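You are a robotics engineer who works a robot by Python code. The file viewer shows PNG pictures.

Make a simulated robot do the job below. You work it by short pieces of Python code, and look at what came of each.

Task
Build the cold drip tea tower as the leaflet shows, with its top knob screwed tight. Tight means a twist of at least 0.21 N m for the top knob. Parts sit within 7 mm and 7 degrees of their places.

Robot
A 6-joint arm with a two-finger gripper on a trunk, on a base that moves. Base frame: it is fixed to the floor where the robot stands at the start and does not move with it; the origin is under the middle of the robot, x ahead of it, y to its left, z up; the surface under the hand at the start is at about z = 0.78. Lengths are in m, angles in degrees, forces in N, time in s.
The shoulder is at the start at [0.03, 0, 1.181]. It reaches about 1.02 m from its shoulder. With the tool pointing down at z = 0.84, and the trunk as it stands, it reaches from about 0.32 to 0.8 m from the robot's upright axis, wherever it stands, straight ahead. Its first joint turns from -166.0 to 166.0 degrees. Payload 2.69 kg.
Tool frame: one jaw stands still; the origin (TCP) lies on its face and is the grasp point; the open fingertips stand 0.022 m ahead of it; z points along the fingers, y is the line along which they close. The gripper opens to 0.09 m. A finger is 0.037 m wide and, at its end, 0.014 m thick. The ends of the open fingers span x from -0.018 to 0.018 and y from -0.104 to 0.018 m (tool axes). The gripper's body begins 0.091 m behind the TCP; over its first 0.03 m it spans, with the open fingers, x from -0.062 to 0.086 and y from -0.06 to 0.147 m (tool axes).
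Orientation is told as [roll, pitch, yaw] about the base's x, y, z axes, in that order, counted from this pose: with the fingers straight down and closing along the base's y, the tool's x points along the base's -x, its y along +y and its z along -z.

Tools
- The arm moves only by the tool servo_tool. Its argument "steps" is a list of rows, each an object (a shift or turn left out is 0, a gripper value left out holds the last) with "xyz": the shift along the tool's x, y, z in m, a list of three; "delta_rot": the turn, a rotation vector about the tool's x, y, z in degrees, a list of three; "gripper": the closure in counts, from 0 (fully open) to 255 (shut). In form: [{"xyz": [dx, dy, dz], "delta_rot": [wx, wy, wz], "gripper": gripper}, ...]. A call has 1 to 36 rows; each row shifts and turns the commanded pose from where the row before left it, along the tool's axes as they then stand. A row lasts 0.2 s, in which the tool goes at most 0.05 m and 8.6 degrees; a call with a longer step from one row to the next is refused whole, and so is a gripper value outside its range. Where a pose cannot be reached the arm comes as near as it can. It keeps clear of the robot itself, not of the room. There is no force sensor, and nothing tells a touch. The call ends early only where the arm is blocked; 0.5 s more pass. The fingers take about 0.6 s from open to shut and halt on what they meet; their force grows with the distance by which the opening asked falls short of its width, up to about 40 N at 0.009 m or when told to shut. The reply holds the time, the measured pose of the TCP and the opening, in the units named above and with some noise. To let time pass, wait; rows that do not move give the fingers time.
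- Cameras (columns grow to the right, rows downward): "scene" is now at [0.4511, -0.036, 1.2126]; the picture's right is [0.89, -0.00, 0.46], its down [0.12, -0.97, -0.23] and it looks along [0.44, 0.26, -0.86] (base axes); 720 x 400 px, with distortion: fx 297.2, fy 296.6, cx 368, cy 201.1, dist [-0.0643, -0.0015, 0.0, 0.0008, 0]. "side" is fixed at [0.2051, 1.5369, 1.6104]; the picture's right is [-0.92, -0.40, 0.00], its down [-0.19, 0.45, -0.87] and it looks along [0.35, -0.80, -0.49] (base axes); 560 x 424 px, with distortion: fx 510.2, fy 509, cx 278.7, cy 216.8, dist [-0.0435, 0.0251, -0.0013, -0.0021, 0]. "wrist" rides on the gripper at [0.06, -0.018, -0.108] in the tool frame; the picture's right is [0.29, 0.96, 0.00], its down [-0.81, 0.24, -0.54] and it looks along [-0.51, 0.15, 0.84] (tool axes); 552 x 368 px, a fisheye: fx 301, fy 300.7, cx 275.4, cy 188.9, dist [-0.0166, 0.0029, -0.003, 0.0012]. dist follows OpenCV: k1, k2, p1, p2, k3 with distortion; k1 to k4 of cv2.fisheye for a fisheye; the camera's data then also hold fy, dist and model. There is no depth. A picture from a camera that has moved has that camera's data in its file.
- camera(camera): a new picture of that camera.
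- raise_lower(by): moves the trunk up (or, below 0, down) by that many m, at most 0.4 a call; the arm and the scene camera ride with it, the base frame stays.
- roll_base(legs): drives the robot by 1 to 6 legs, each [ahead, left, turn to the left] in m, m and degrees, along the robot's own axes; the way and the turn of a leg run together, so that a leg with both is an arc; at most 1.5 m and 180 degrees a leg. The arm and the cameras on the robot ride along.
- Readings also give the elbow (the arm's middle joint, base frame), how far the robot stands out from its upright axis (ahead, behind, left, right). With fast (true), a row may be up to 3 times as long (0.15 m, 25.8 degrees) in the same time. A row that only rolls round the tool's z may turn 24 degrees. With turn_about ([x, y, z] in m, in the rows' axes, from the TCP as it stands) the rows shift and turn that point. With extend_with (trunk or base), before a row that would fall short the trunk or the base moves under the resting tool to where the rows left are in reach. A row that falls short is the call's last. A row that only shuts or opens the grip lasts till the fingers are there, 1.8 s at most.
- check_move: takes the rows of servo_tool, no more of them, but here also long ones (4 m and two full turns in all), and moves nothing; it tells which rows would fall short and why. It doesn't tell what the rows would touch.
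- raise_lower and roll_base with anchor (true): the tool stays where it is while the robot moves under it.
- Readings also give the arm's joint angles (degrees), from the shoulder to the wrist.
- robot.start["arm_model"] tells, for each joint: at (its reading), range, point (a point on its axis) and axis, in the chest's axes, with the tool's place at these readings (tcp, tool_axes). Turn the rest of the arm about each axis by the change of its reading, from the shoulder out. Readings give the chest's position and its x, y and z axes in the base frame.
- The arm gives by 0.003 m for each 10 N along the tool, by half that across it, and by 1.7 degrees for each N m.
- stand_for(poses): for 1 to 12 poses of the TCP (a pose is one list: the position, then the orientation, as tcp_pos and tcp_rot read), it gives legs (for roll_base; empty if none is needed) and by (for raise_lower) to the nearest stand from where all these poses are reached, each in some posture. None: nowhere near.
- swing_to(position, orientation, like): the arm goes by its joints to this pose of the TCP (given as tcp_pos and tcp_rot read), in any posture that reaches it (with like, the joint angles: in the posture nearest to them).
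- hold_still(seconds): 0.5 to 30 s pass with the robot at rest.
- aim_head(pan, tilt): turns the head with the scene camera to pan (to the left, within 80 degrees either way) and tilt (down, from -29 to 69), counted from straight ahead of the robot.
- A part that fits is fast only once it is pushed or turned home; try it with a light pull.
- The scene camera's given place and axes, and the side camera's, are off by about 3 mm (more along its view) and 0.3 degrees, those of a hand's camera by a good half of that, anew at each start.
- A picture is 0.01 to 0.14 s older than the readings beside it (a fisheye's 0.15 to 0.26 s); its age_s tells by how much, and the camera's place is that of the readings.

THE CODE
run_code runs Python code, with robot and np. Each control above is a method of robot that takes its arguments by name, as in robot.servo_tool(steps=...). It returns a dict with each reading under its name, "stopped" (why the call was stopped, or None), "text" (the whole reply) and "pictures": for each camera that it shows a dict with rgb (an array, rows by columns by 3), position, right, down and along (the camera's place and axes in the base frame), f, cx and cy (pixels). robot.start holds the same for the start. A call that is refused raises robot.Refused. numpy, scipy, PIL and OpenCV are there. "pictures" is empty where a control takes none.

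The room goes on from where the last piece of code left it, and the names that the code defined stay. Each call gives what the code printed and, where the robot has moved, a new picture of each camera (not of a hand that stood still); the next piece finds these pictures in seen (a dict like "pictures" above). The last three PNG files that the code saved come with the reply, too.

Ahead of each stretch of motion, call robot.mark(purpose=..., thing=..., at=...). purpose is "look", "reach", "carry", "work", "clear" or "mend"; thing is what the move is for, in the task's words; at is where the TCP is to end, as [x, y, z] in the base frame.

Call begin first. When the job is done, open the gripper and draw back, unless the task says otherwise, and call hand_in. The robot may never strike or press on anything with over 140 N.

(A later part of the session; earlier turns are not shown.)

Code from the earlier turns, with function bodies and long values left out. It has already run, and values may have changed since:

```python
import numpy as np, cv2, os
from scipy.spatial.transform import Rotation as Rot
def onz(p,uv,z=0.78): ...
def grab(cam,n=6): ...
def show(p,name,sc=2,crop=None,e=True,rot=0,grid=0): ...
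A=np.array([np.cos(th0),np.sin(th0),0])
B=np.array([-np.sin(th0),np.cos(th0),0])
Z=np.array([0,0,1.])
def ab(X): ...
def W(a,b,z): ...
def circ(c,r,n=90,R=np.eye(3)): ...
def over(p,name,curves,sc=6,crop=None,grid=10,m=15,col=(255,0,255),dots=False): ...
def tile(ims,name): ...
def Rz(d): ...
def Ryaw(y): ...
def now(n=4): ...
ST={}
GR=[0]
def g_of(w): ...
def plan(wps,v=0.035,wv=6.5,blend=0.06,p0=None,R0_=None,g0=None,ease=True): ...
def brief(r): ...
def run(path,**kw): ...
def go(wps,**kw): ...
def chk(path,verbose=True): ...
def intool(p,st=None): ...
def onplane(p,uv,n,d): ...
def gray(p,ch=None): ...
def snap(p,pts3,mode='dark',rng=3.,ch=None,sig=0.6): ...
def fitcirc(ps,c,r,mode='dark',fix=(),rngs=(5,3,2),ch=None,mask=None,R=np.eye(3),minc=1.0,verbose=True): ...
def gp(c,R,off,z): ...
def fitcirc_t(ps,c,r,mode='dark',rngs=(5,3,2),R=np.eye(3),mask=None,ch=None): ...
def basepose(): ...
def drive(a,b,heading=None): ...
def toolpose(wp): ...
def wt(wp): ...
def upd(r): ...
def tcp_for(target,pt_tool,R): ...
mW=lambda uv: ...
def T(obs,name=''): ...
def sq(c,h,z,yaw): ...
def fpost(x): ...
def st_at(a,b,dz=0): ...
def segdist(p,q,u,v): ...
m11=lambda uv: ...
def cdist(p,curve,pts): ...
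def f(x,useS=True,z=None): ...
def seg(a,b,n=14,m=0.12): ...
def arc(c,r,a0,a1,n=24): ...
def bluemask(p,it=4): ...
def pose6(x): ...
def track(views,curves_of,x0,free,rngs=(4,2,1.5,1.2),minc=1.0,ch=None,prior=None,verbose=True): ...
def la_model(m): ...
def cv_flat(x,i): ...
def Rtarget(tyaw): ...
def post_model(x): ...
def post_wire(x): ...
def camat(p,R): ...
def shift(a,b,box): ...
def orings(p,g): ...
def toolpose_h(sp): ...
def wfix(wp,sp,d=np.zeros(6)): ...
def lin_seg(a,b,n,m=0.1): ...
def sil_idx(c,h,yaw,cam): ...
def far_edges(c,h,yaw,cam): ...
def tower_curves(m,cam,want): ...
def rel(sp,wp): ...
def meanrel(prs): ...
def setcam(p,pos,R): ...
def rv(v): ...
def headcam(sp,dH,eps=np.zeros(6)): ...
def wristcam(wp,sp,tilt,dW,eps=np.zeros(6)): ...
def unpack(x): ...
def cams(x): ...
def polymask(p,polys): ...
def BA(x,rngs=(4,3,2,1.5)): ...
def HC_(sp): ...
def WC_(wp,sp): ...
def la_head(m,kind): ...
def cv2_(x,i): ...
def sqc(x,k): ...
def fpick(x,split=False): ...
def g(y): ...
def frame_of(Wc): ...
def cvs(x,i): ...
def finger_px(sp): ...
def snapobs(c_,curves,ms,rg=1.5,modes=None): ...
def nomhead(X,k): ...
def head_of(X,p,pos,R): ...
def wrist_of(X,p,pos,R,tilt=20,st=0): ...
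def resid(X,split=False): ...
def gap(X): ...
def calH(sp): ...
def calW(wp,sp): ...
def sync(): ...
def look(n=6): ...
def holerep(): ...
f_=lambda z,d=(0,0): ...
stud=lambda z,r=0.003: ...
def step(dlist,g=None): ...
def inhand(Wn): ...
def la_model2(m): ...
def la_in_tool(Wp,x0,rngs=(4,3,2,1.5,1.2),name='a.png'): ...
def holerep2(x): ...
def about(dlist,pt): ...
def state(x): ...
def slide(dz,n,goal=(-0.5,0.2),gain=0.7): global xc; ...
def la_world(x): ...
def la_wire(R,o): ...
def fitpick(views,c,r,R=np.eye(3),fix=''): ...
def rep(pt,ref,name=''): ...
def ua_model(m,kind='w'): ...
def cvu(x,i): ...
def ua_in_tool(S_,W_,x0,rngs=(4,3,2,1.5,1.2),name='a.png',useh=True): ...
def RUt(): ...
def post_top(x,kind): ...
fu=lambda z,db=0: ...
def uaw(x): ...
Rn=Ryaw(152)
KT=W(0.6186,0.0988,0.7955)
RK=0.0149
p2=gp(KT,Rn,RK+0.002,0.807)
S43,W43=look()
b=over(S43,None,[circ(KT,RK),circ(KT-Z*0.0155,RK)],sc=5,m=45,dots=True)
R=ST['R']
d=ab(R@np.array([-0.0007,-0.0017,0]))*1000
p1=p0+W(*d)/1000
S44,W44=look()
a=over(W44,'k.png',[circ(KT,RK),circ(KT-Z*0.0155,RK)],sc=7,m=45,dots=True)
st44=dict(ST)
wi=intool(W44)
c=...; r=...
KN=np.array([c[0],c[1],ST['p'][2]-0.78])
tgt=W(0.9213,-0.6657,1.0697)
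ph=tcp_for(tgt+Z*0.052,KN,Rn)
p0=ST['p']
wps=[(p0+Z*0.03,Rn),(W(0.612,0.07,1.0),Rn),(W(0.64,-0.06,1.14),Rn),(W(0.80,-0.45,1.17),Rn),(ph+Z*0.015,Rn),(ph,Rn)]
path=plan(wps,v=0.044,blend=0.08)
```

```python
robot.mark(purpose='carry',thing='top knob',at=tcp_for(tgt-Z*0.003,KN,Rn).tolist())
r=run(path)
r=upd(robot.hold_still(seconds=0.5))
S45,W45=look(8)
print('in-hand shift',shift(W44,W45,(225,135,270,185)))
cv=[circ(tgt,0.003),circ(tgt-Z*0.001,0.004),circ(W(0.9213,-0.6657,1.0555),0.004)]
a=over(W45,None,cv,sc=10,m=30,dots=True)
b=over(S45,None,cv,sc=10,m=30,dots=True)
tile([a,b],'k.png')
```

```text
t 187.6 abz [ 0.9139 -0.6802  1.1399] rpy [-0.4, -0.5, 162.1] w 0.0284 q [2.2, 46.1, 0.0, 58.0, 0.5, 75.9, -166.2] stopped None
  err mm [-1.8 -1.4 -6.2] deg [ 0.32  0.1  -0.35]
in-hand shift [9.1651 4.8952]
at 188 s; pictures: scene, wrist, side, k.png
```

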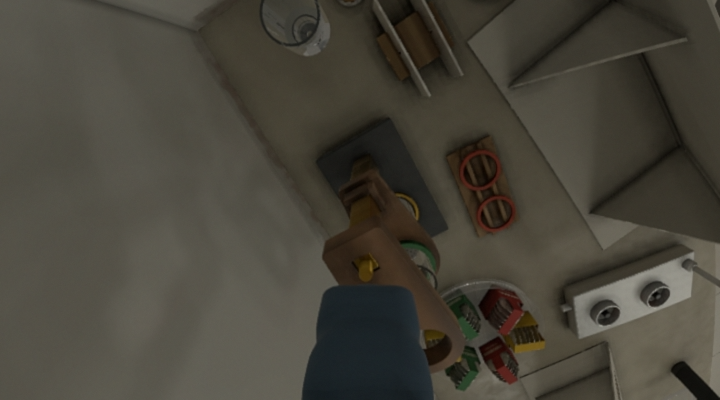

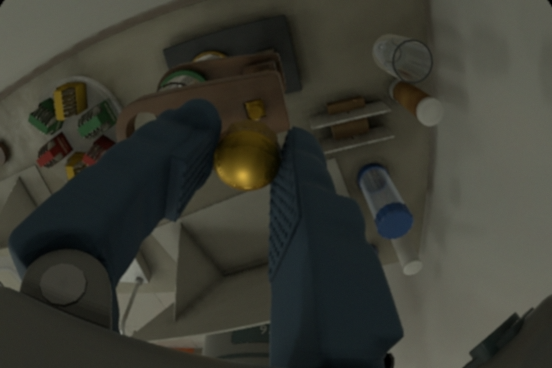

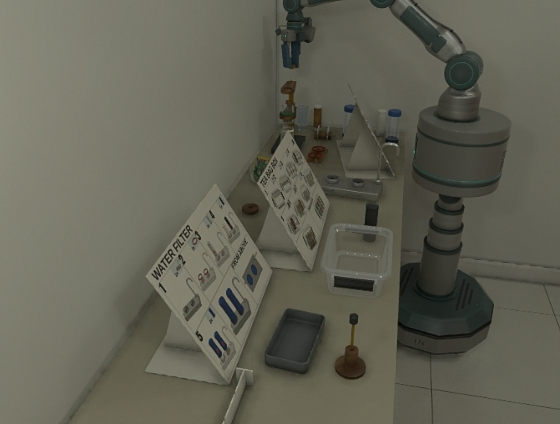

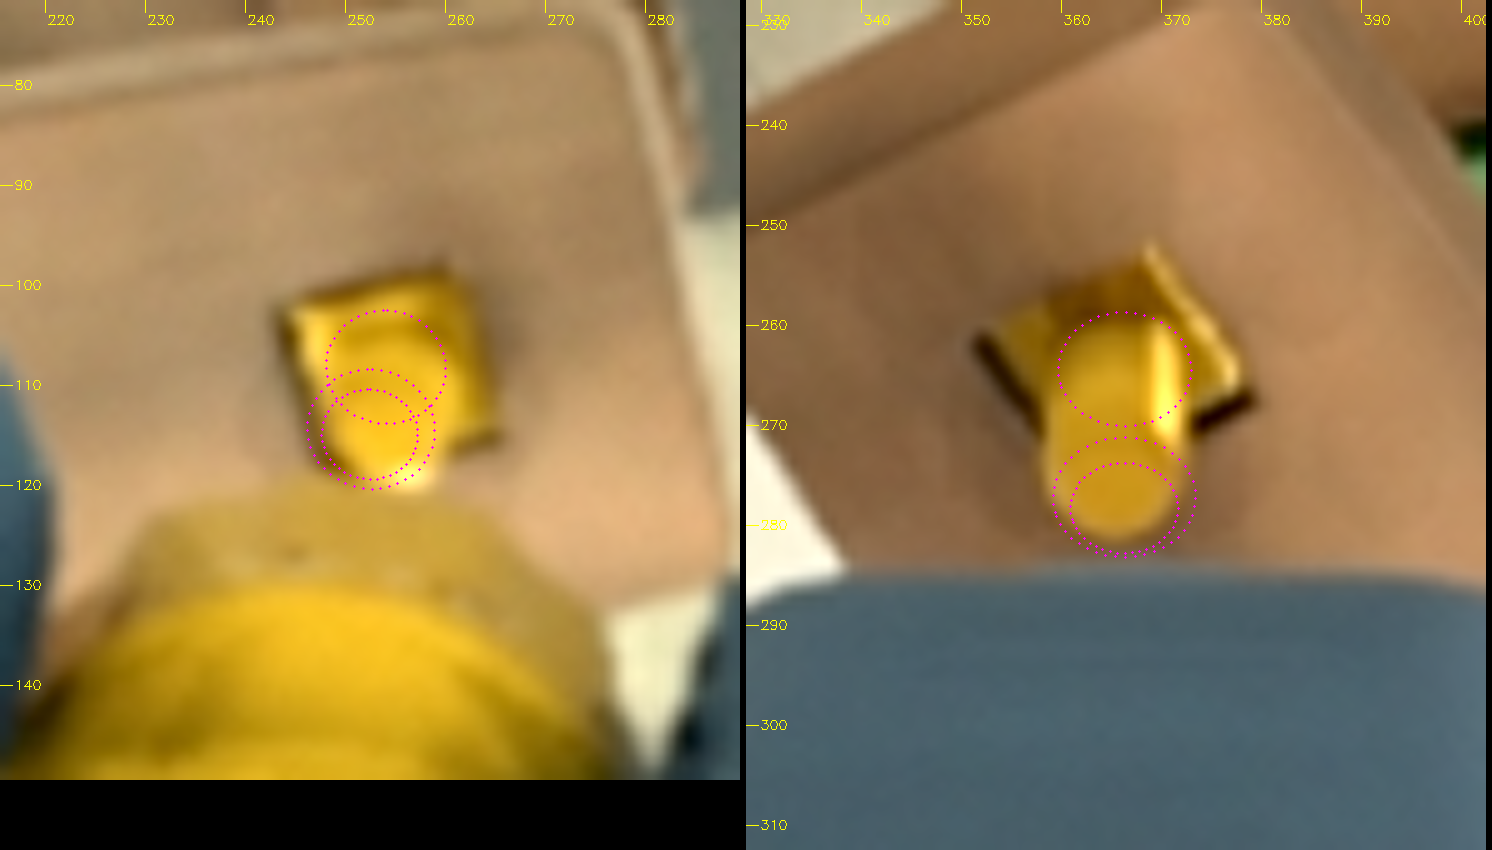

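```python
X1=T([(S45,(365.2,277.3)),(W45,(253.6,115.5))],'stud top')
X2=T([(S45,(365.2,263.2)),(W45,(254.1,108.5))],'step top')
print('tool',ST['R'].T@(X1-ST['p']),ST['R'].T@(X2-ST['p']))
wi=intool(W45)
top=np.array([KN[0],KN[1],0.0088])
a=over(wi,None,[circ(top,0.015),circ(KN,0.015)],sc=7,m=12,dots=True)
b=over(intool(W44,st44),None,[circ(top,0.015),circ(KN,0.015)],sc=7,m=12,dots=True)
tile([a,b],'k.png')
show(S45,'s.png',4,(230,0,480,150))
show(W45,'w.png',5,(330,0,500,150))
```

```text
stud top [ 0.9212 -0.6666  1.0703] [0.0003, 0.0003]
step top [ 0.9214 -0.6661  1.0551] [0.0006, 0.0006]
tool [ 0.0002 -0.015   0.0696] [ 0.0001 -0.0155  0.0848]
at 188 s; pictures: k.png, s.png, w.png
```

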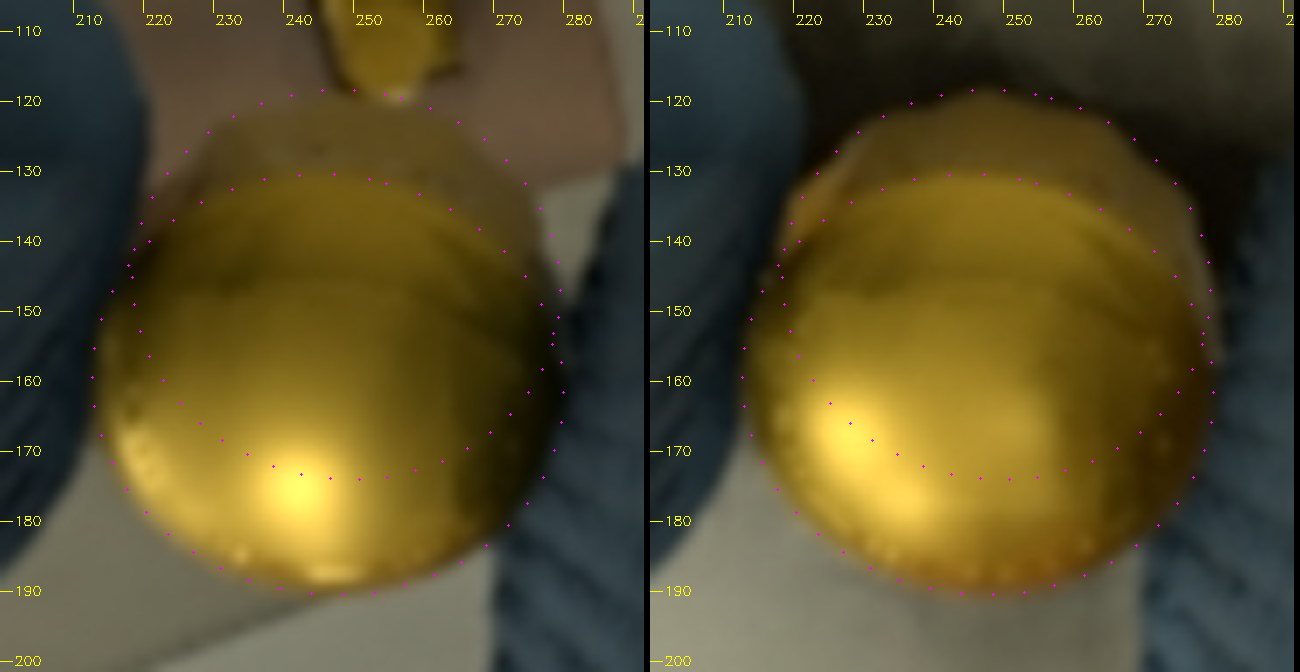

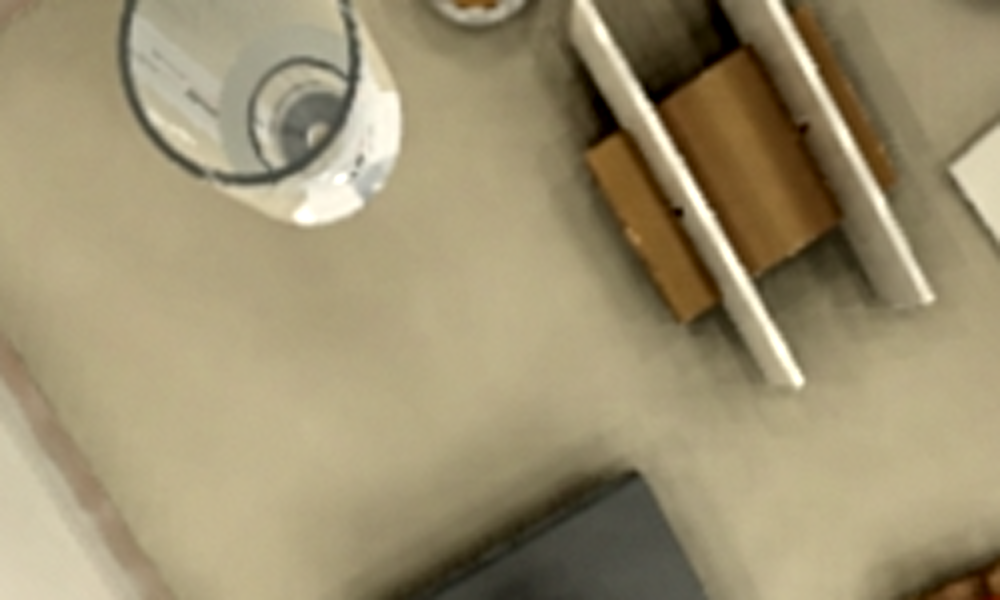

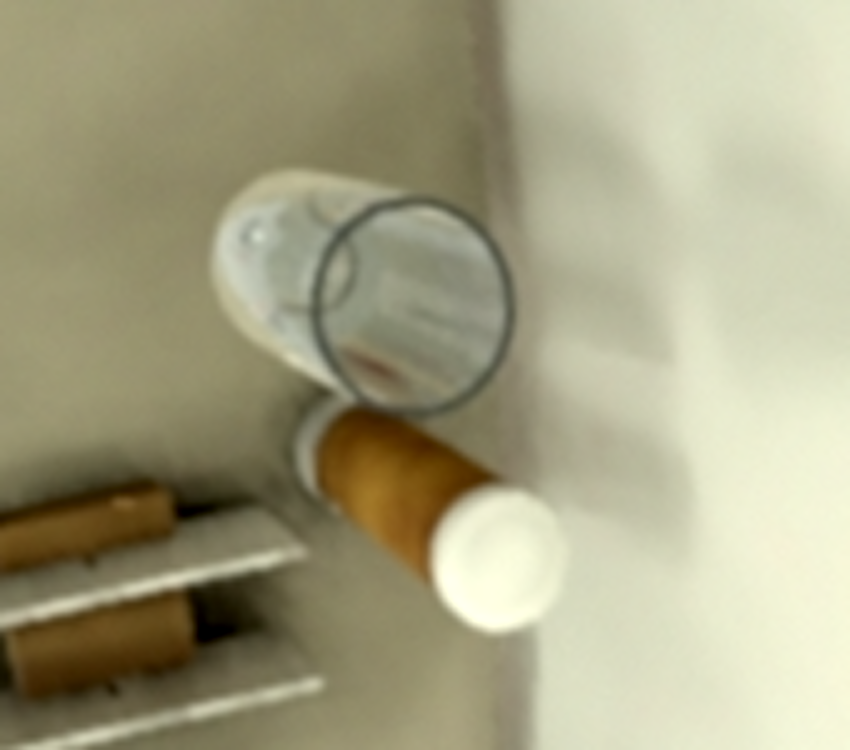

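```python
SD_=W(0.9213,-0.6663,1.0700)
Rk=Ryaw(154)
pt=tcp_for(SD_+Z*0.003,KN,Rk)
path=plan([(pt+Z*0.012,Rk),(pt,Rk)],v=0.015,blend=0.005)
r=run(path)
rep(KN,SD_,'knob bottom - stud top'); print(ST['joint angles'])
S46,W46=look(8)
cv=[circ(SD_,0.003),sq(W(0.9213,-0.6663,1.0555),0.006) if False else circ(W(0.9213,-0.6663,1.0555),0.004)]
a=over(W46,None,cv,sc=6,m=55,dots=True)
b=over(S46,None,cv,sc=6,m=55,dots=True)
tile([a,b],'k.png')
```

```text
t 189.7 abz [ 0.9144 -0.6809  1.0971] rpy [-0.4, -0.3, 164.9] w 0.0284 q [2.2, 47.6, 0.0, 61.8, 0.3, 70.5, -168.9] stopped None
  err mm [-1.7 -1.4 -0.3] deg [ 0.15 -0.02  0.33]
knob bottom - stud top [-1.77 -1.29  2.77]
[2.2, 47.6, 0.0, 61.8, 0.3, 70.5, -168.9]
at 190 s; pictures: scene, wrist, side, k.png
```

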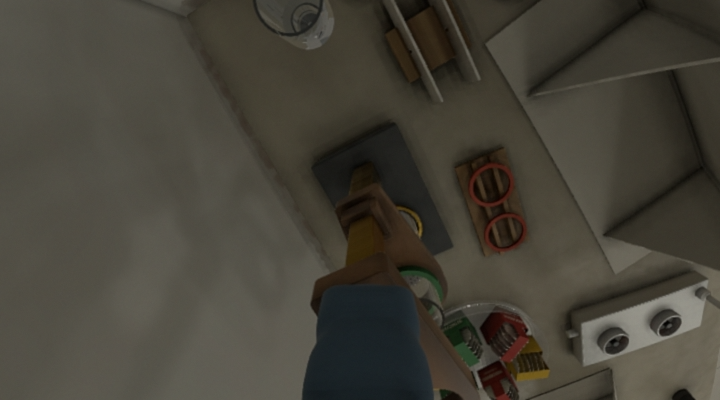

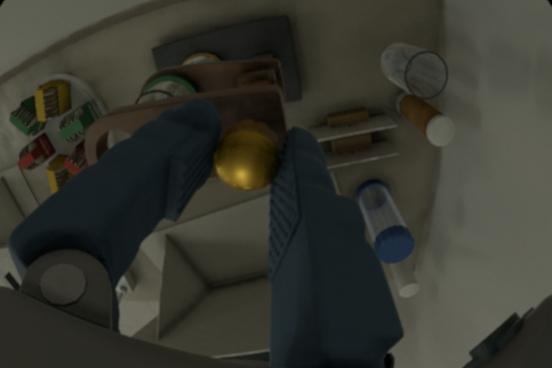

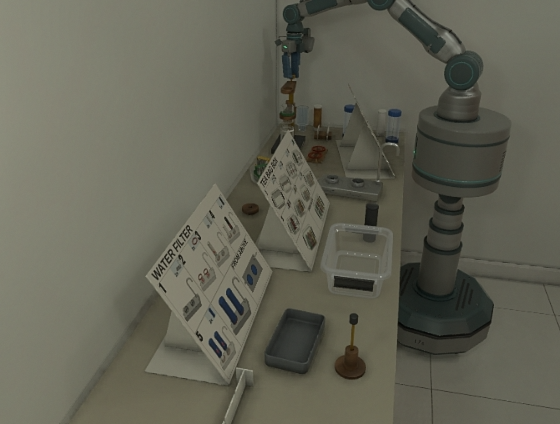

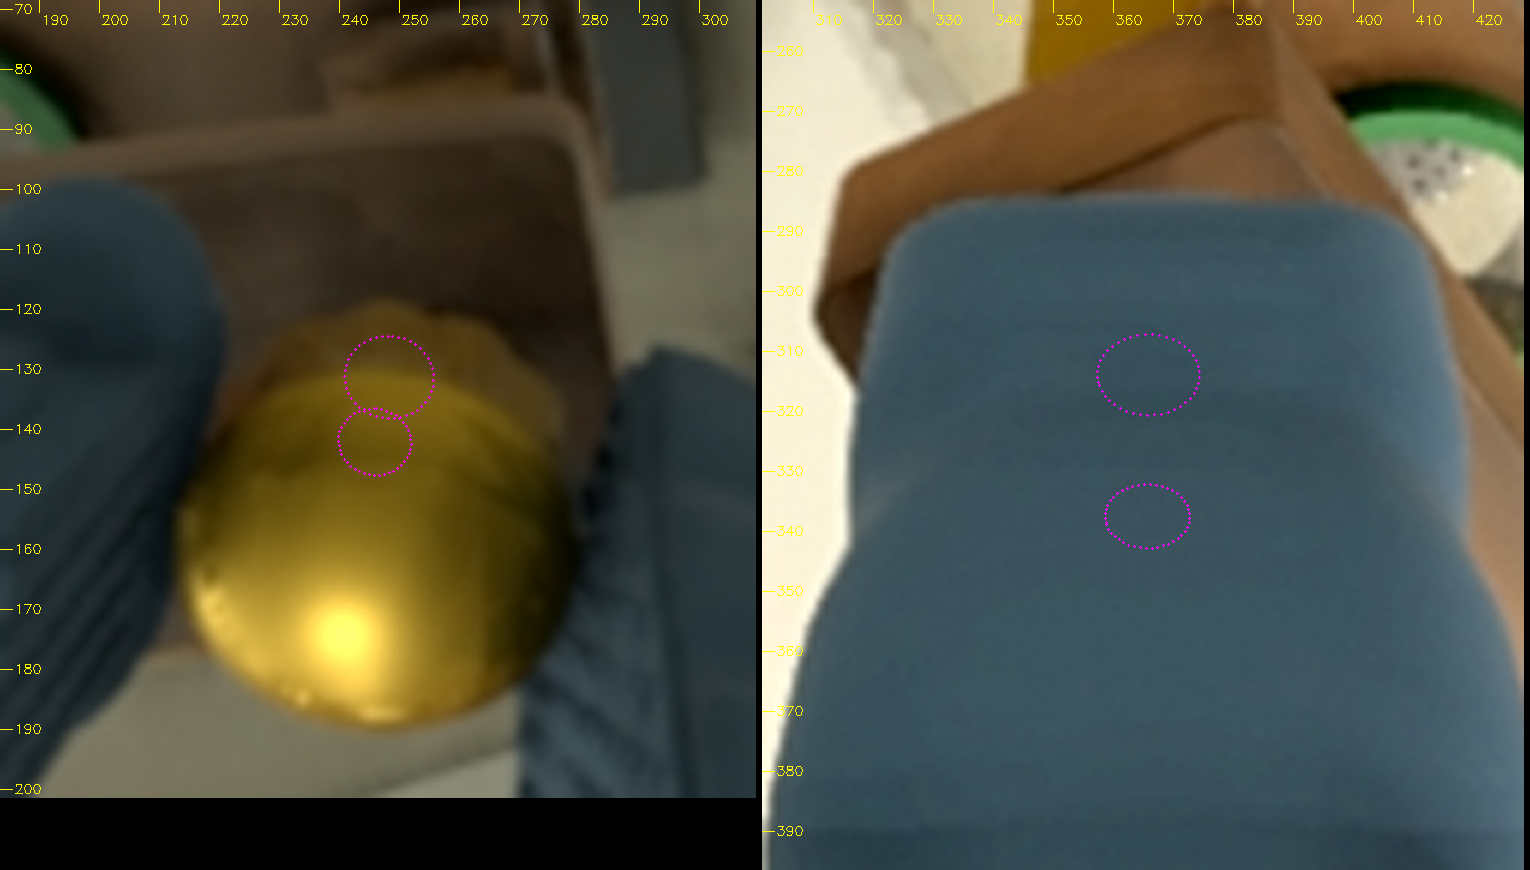

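```python
r=step([(1.2,0.9,-0.8),(1.8,1.3,-1.6)])
rep(KN,SD_,'knob bottom - stud top'); print(ST['joint angles'])
```

```text
t 190.4 abz [ 0.9153 -0.6801  1.0954] rpy [-0.4, -0.3, 164.9] w 0.0284 q [2.1, 47.8, 0.0, 61.7, 0.3, 70.4, -168.8] stopped None
  err mm [-0.9 -0.4 -0.1] deg [-0.   -0.01  0.01]
  moved true [ 0.87  0.85 -1.7 ] reading [ 1.46  1.86 -1.8 ] reading-true [ 0.9  1.8 -0.5]
knob bottom - stud top [-0.9  -0.44  1.07]
[2.1, 47.8, 0.0, 61.7, 0.3, 70.4, -168.8]
at 190 s; pictures: scene, wrist, side
```

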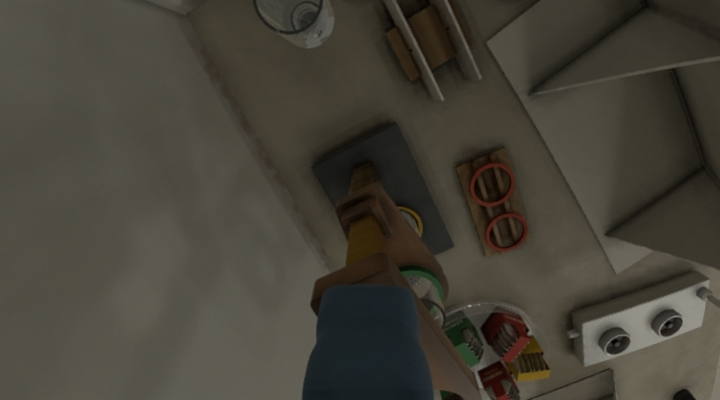

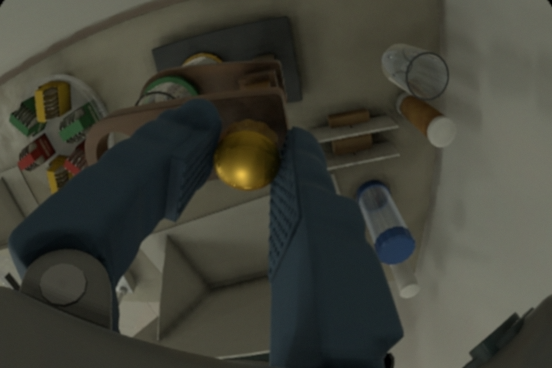

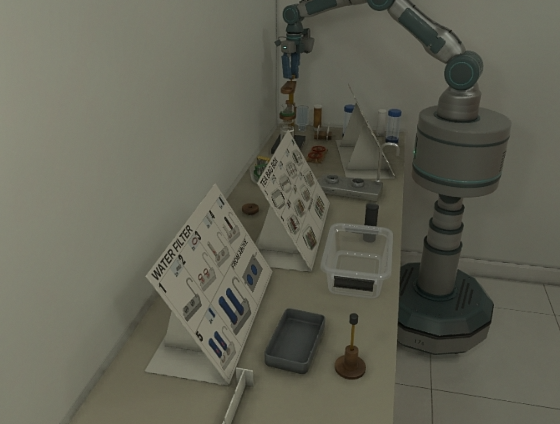

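```python
W47=grab('wrist',6); S47=grab('scene',4)
r=step([(1.3,0.7,-0.3),(1.3,0.7,-2),(1.3,0.7,-4),(1.3,0.7,-6)])
rep(KN,SD_,'knob bottom - stud top'); print(ST['joint angles'],ST['grip_width'])
S48,W48=look(8)
wi=intool(W48)
a=over(wi,None,[circ(top,0.015),circ(KN,0.015)],sc=7,m=25,dots=True)
b=show(S48,None,4,(280,180,470,370))
tile([a,b],'k.png')
```

```text
t 191.4 abz [ 0.9168 -0.68    1.0948] rpy [-0.4, -0.2, 164.9] w 0.0288 q [2.1, 48.6, 0.0, 60.6, 0.4, 70.9, -168.8] stopped None
  err mm [ 0.3 -0.6  5.5] deg [0.12 0.02 0.04]
  moved true [ 1.56  0.08 -0.54] reading [ 1.64 -1.02 -0.8 ] reading-true [ 1.   0.7 -0.7]
knob bottom - stud top [ 0.65 -0.31  0.56]
[2.1, 48.6, 0.0, 60.6, 0.4, 70.9, -168.8] 0.0288
at 191 s; pictures: scene, wrist, side, k.png
```

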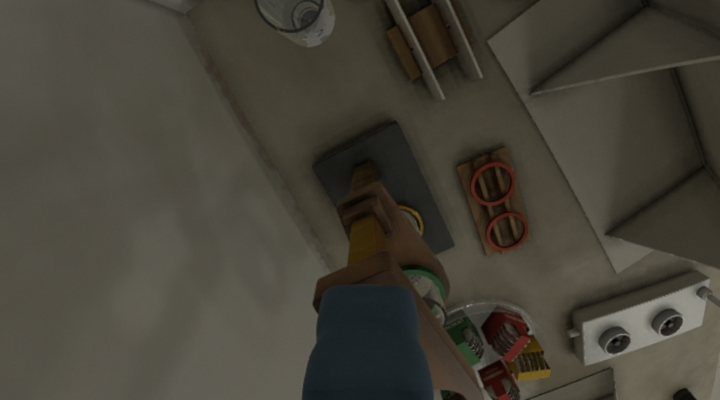

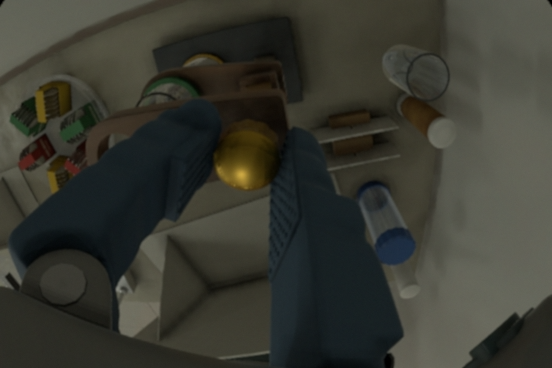

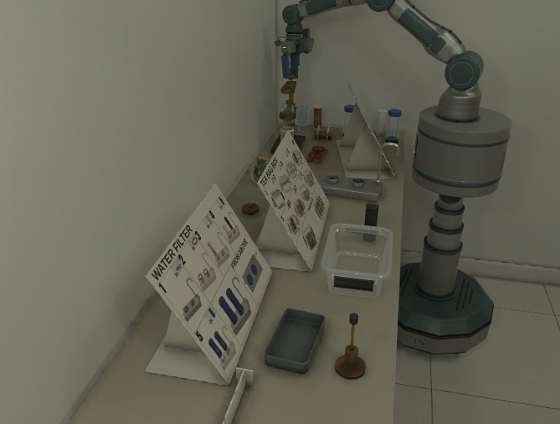

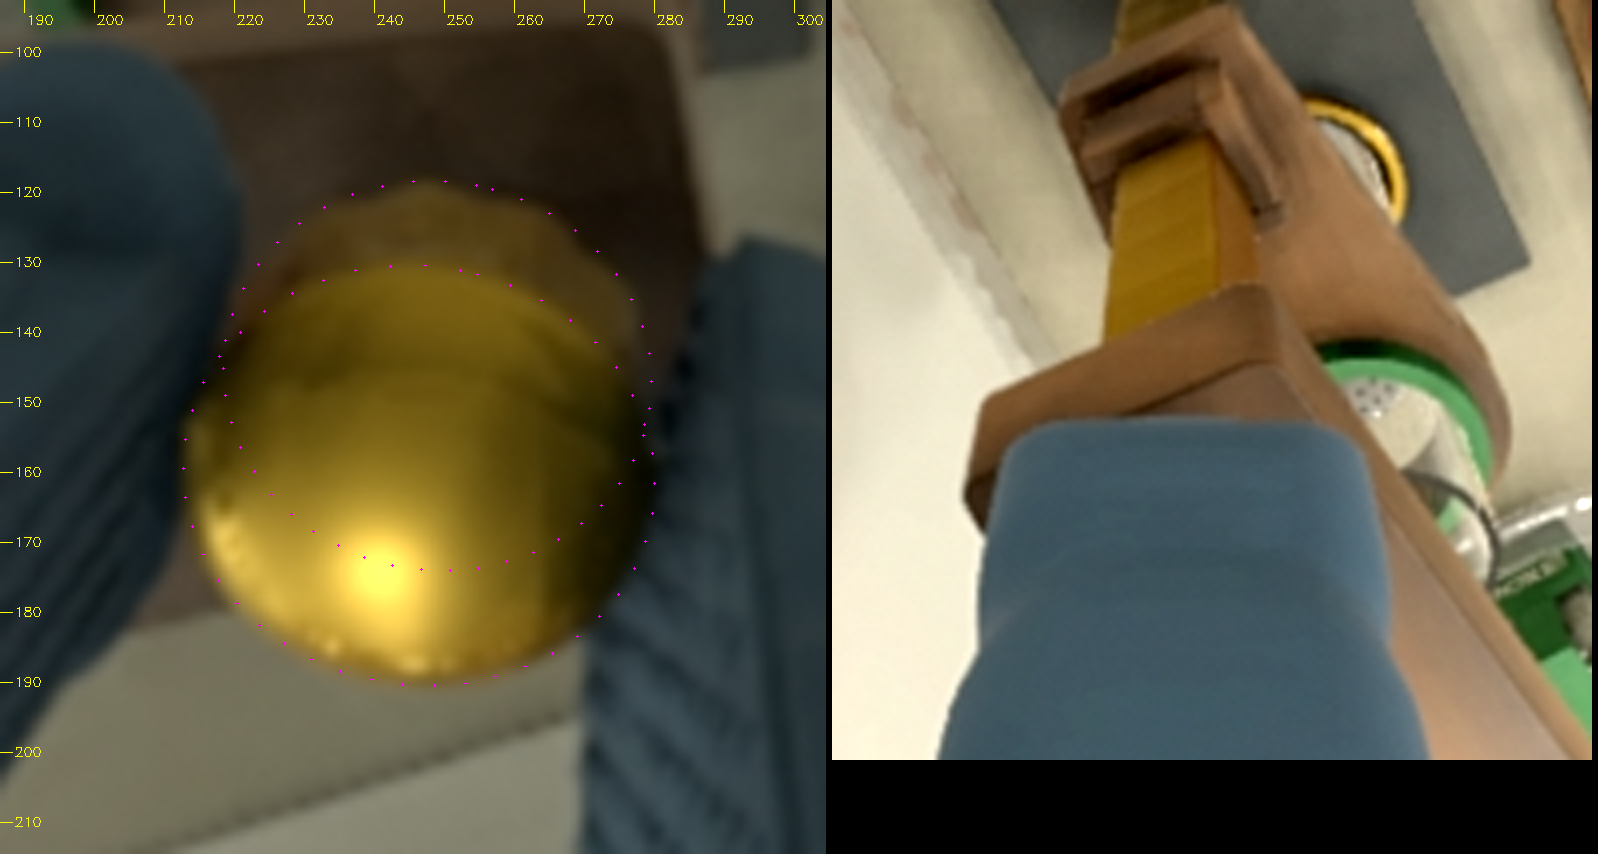

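```python
a=over(W45,None,[circ(X1,0.004)],sc=20,crop=(238,93,270,125),grid=5,dots=True)
b=over(S45,None,[circ(X1,0.004)],sc=20,crop=(348,250,382,285),grid=5,dots=True)
tile([a,b],'k.png')
for z in (1.0695,1.0705): print('W stud',ab(onz(W45,(253.6,115.5),z)),'S stud',ab(onz(S45,(365.2,277.3),z)))
for z in (1.055,1.056): print('W step',ab(onz(W45,(254.1,108.5),z)),'S step',ab(onz(S45,(365.2,263.2),z)))
wi=intool(W48)
for z in (0.0243,0.025):
    print(fitpick([(wi,[(247.5,118.4),(264.3,122.3),(277.3,136.5),(232,122.5),(220.3,136)])],np.r_[KN[:2],z],0.015,fix='z'))
    print(fitpick([(wi,[(247.5,118.4),(264.3,122.3),(277.3,136.5),(232,122.5),(220.3,136)])],np.r_[KN[:2],z],0.015,fix='zr'))
show(W48,'w.png',14,(205,108,290,198),grid=5)
```

```text
W stud [ 0.9207 -0.6663  1.0695] S stud [ 0.9216 -0.6665  1.0695]
W stud [ 0.9211 -0.6664  1.0705] S stud [ 0.9212 -0.6671  1.0705]
W step [ 0.921  -0.6656  1.055 ] S step [ 0.9217 -0.6666  1.055 ]
W step [ 0.9213 -0.6657  1.056 ] S step [ 0.9213 -0.6671  1.056 ]
pick fit ab [-0.0036 -0.0138  0.0243] r 0.0149 res 0.13
(array([-0.001 , -0.0142,  0.0243]), np.float64(0.014948087331901398))
pick fit ab [-0.0037 -0.0138  0.0243] r 0.015 res 0.12
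(array([-0.0011, -0.0142,  0.0243]), np.float64(0.015))
pick fit ab [-0.0039 -0.0137  0.025 ] r 0.015 res 0.13
(array([-0.0013, -0.0142,  0.025 ]), np.float64(0.01502658442242869))
pick fit ab [-0.0039 -0.0137  0.025 ] r 0.015 res 0.14
(array([-0.0013, -0.0142,  0.025 ]), np.float64(0.015))
at 191 s; pictures: k.png, w.png
```

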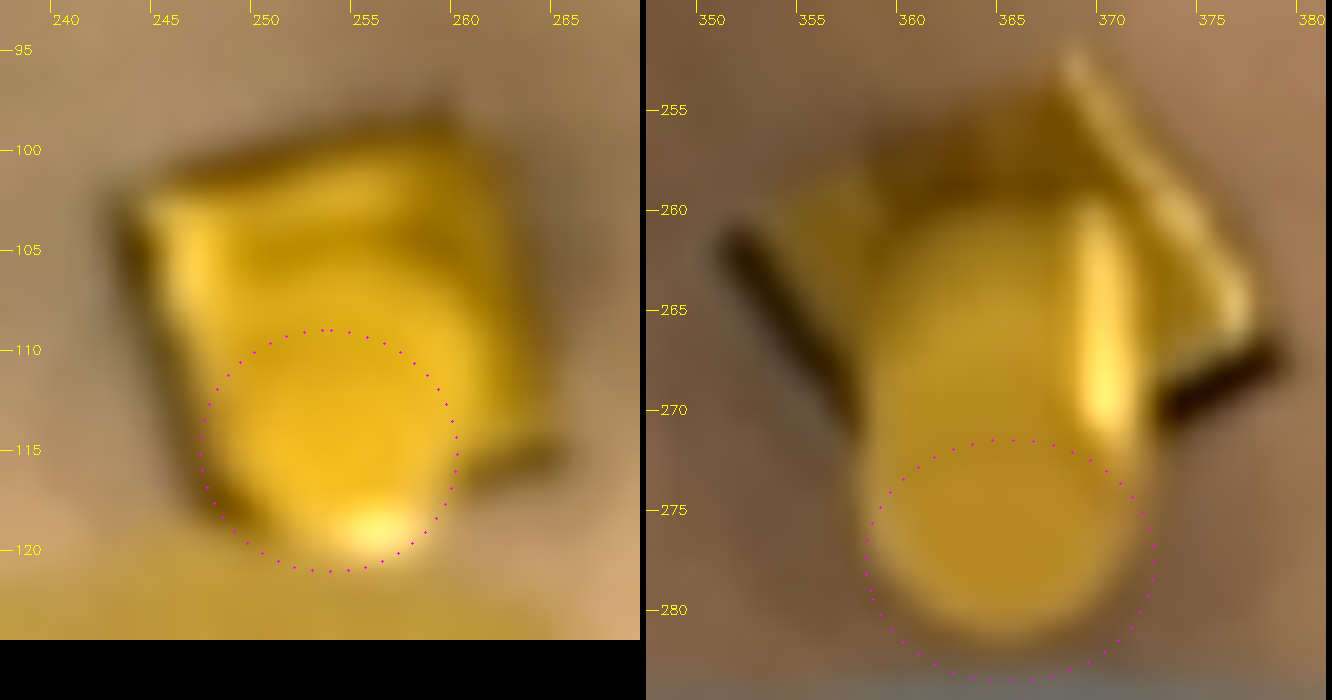

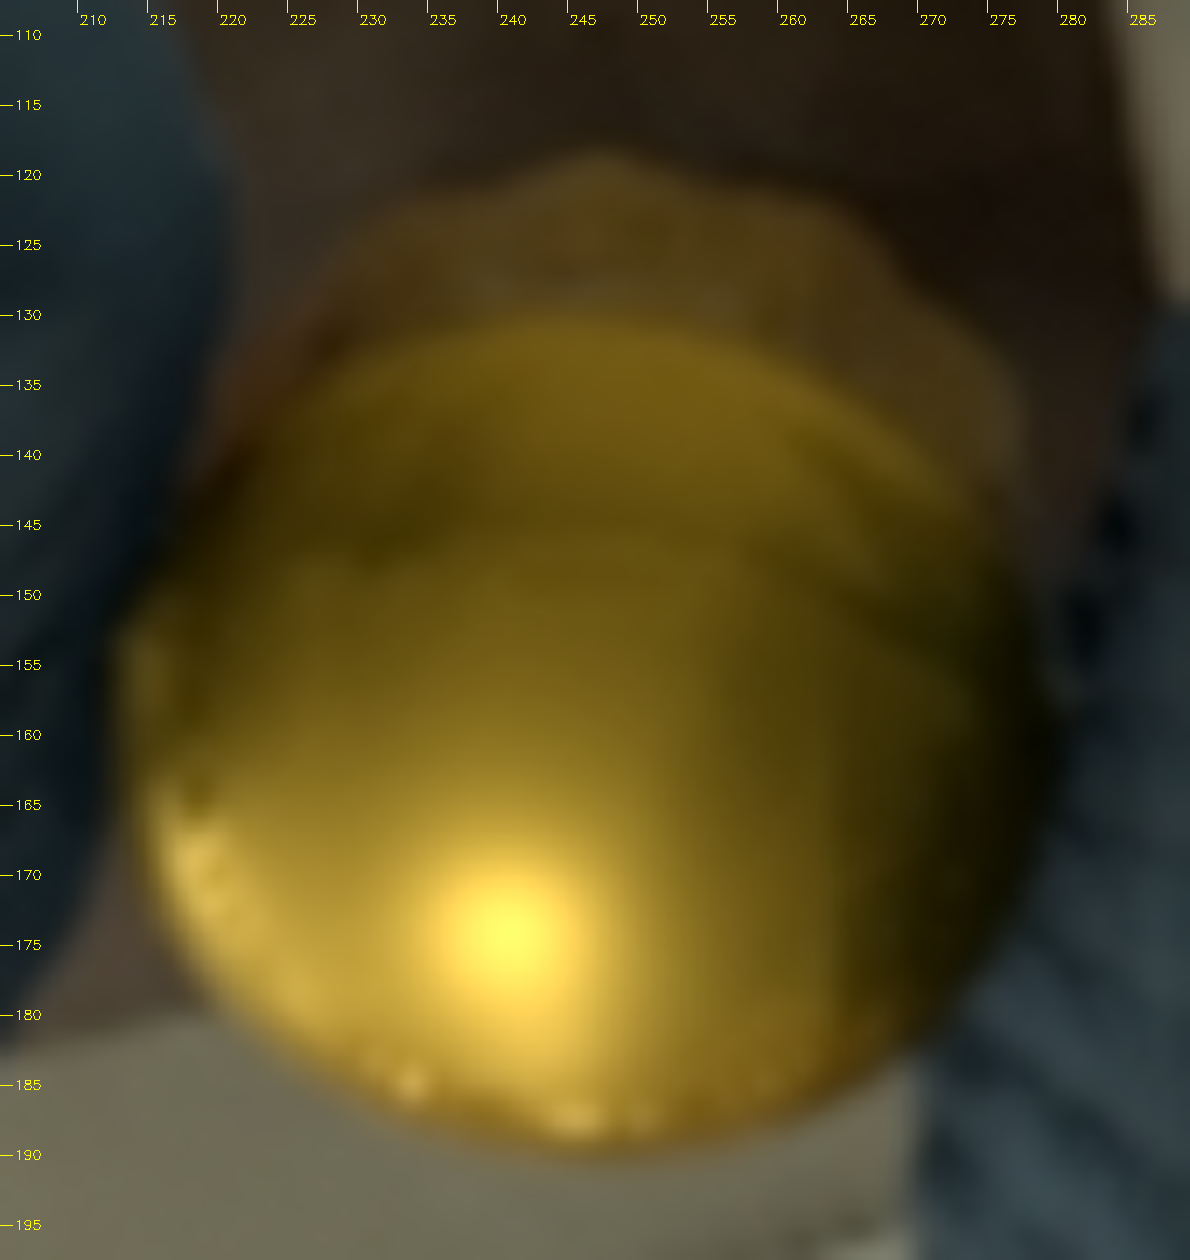

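```python
SD_=W(0.9209,-0.6662,1.0705); KN=np.array([-0.0012,-0.0142,0.0246])
d=rep(KN,SD_,'before')
r=step([(0,0,1.0),(-d[0],-d[1],1.0)])
rep(KN,SD_,'knob bottom - stud top'); print(ST['joint angles'],ST['grip_width'])
```

```text
before [ 1.   -0.39 -0.2 ]
t 192.2 abz [ 0.9166 -0.6801  1.09  ] rpy [-0.1, -0.4, 164.9] w 0.028 q [2.0, 48.5, 0.0, 61.2, 0.2, 70.4, -168.7] stopped None
  err mm [ 0.8 -0.5 -5.8] deg [-0.19  0.17 -0.  ]
  moved true [-0.22 -0.09 -4.82] reading [-0.55 -0.2  -5.2 ] reading-true [ 0.6  0.6 -1.1]
knob bottom - stud top [ 0.69 -0.54 -5.07]
[2.0, 48.5, 0.0, 61.2, 0.2, 70.4, -168.7] 0.028
at 192 s; pictures: scene, wrist, side
```

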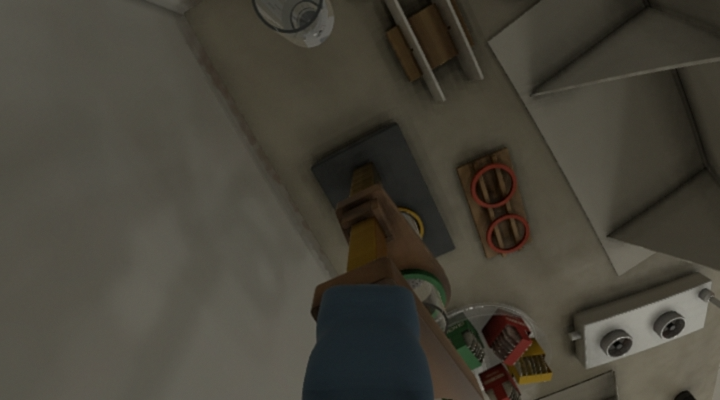

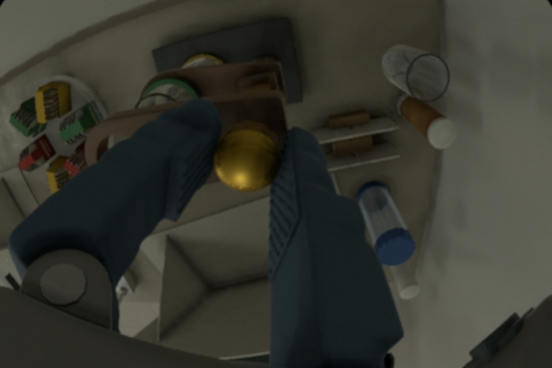

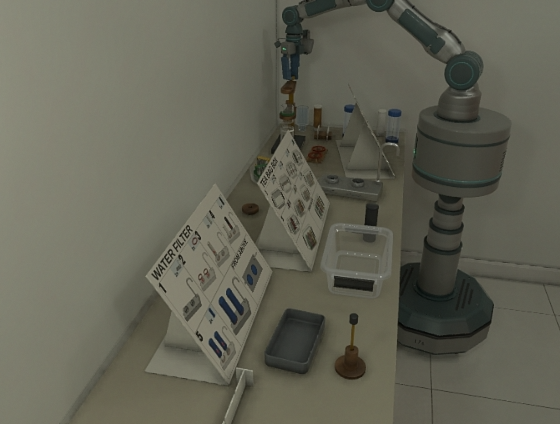

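```python
r=step([(-0.3,0.2,-2),(-0.3,0.2,-4)])
rep(KN,SD_,'knob bottom - stud top'); print(ST['joint angles'],ST['grip_width'])
S49,W49=look(8)
wi=intool(W49)
a=over(wi,'k.png',[circ(top,0.015),circ(KN,0.015)],sc=7,m=25,dots=True)
```

```text
t 192.8 abz [ 0.916  -0.6802  1.0869] rpy [-0.1, -0.2, 164.8] w 0.028 q [2.0, 48.6, 0.0, 61.7, 0.1, 69.7, -168.6] stopped None
  err mm [-0.3 -0.3  0.9] deg [-0.11 -0.14 -0.03]
  moved true [-0.63 -0.14 -3.11] reading [-0.85  0.36 -1.7 ] reading-true [0.4 1.1 0.3]
knob bottom - stud top [ 0.11 -0.74 -8.2 ]
[2.0, 48.6, 0.0, 61.7, 0.1, 69.7, -168.6] 0.028
at 193 s; pictures: scene, wrist, side, k.png
```

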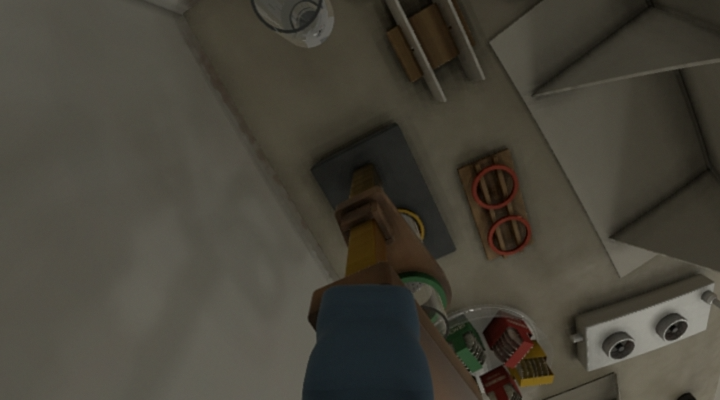

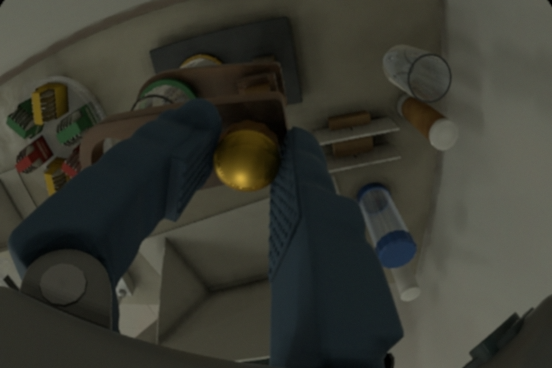

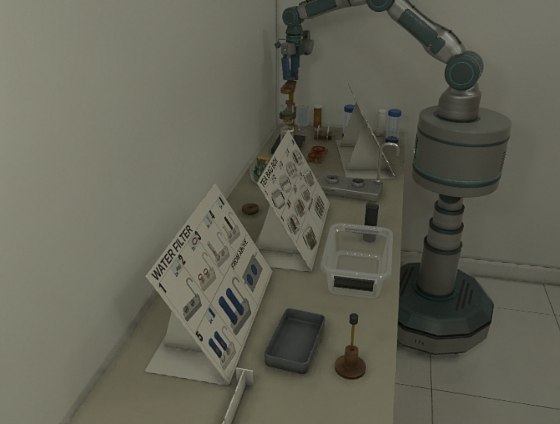

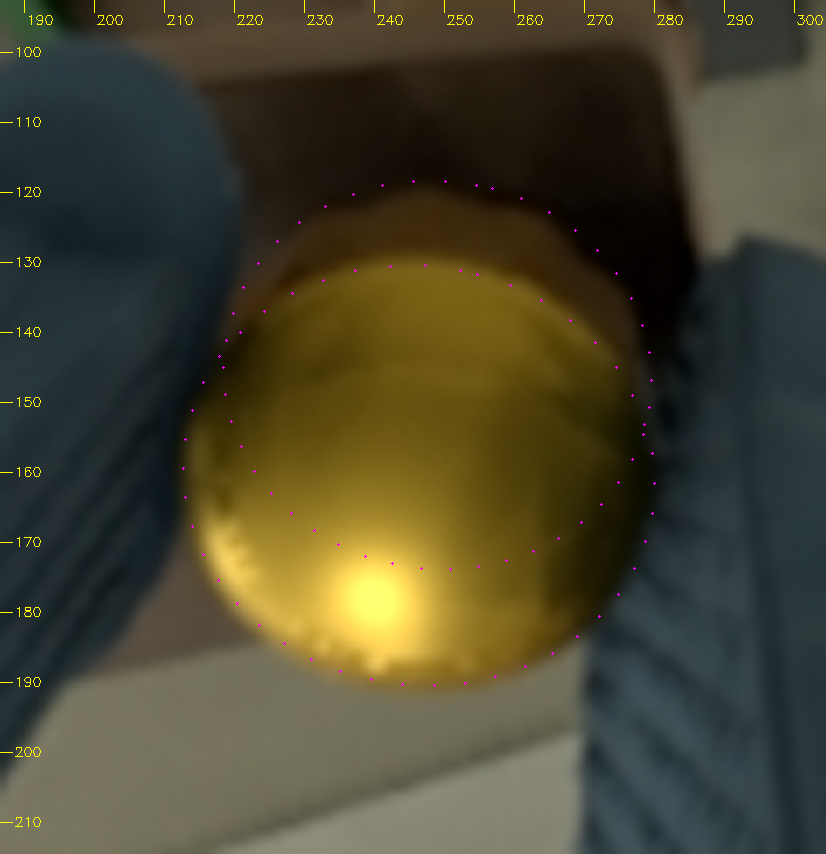

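```python
r=step([(-0.4,0.6,-0.8),(-0.4,0.6,-2)])
rep(KN,SD_,'knob bottom - stud top'); print(ST['joint angles'],ST['grip_width'])
S50,W50=look(8)
wi=intool(W50)
a=over(wi,'k.png',[circ(top,0.015),circ(KN,0.015)],sc=7,m=25,dots=True)
```

```text
t 193.4 abz [ 0.9158 -0.6803  1.0869] rpy [-0.1, -0.2, 164.8] w 0.028 q [2.0, 48.6, 0.0, 61.6, 0.1, 69.7, -168.6] stopped None
  err mm [ 0.2 -0.6  2. ] deg [ 0.03 -0.04  0.02]
  moved true [-0.2  -0.02 -0.05] reading [-0.2   0.04  0.  ] reading-true [0.4 1.1 0.3]
knob bottom - stud top [-0.07 -0.74 -8.24]
[2.0, 48.6, 0.0, 61.6, 0.1, 69.7, -168.6] 0.028
at 193 s; pictures: scene, wrist, side, k.png
```

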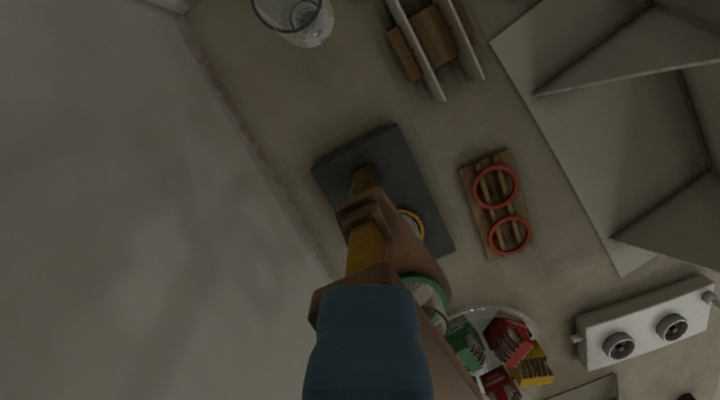

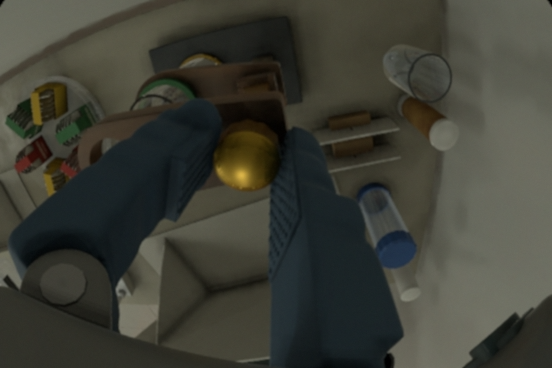

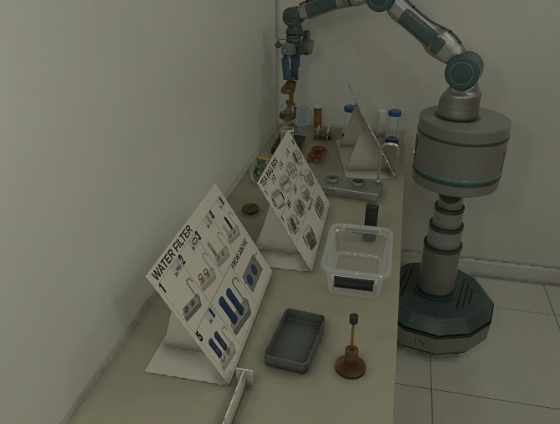

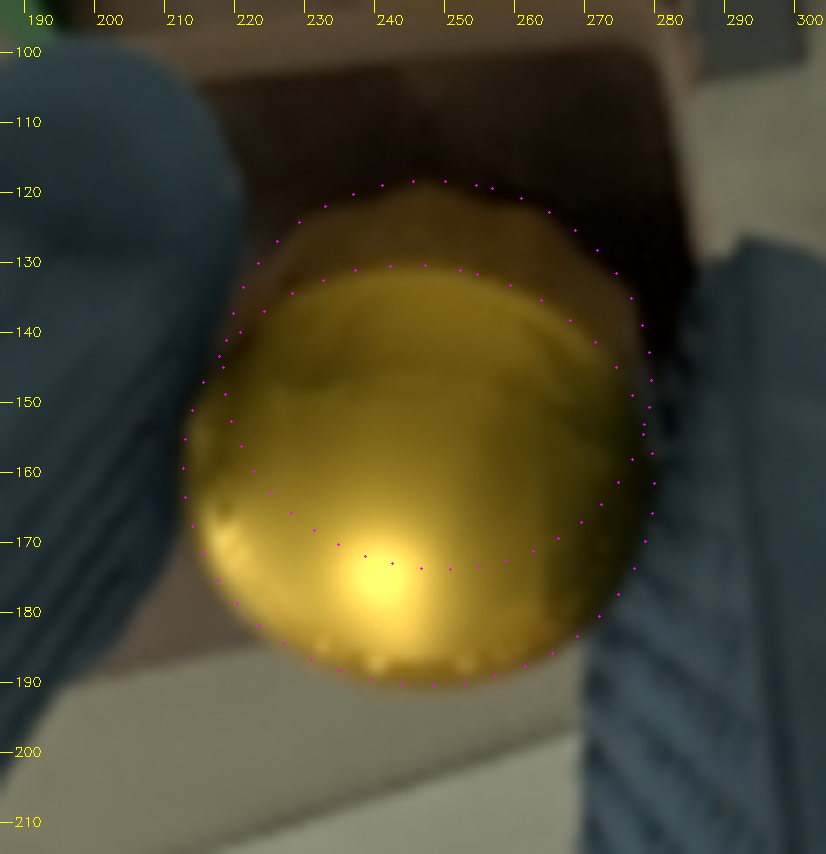

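```python
def yawof(R):
    y=R[:,1]; return np.degrees(np.arctan2(-(y@A),y@B))
def twist(deg,dz=0.0,lat=(0,0),g=None,rate=8.4,kn=None,ease=True):
    """turn by deg (negative = clockwise from above) about the knob axis; dz, lat in mm spread over the turn"""
    kn=KN if kn is None else kn
    p0=ST['p'].copy(); R0=ST['R'].copy(); c=p0+R0@kn; g=GR[0] if g is None else g
    n=int(np.ceil(abs(deg)/rate+(1 if ease else 0))); w=np.ones(n)
    if ease and n>=3: w[0]=w[-1]=0.5
    s=np.cumsum(w)/w.sum()
    path=[(p0,R0,GR[0])]
    for u in s:
        Q=Rz(deg*u) if False else Rot.from_rotvec(Z*np.radians(deg*u)).as_matrix()
        path.append((c+Q@(p0-c)+W(lat[0],lat[1],dz)*u/1000,Q@R0,g))
    return path
LOG=[]
def st(name=''):
    d=ab(ST['p']+ST['R']@KN-SD_)*1000; y=yawof(ST['R']); tl=ab(-ST['R'][:,2])
    LOG.append((name,y,d,ST['grip_width'])); print(name,'yaw',round(y,2),'knob-stud',d.round(2),'tilt',np.degrees(tl[:2]).round(2),'w',ST['grip_width'],'q6',ST['joint angles'][-1],'read-true',(ab(np.array(ST['tcp_pos'])-ST['p'])*1000).round(1))
st('start')
robot.mark(purpose='work',thing='top knob',at=ST['p'].tolist())
path=twist(-80); r=run(path); st('half')
S51,W51=look(8)
wi=intool(W51)
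a=over(wi,'k.png',[circ(top,0.015),circ(KN,0.015)],sc=7,m=25,dots=True)
```

```text
start yaw 154.37 knob-stud [-0.07 -0.74 -8.24] tilt [-0.    0.01] w 0.028 q6 -168.6 read-true [0.4 1.1 0.3]
t 196.0 abz [ 0.9076 -0.6626  1.0865] rpy [-0.2, -0.2, 84.9] w 0.028 q [0.8, 46.2, 0.0, 66.2, 0.1, 67.2, -87.5] stopped None
  err mm [ 0.8  1.6 -0.3] deg [-0.01 -0.05  0.04]
half yaw 74.41 knob-stud [ 0.75  0.89 -8.55] tilt [-0.04  0.02] w 0.028 q6 -87.5 read-true [ 0.9 -0.   0.9]
at 196 s; pictures: scene, wrist, side, k.png
```

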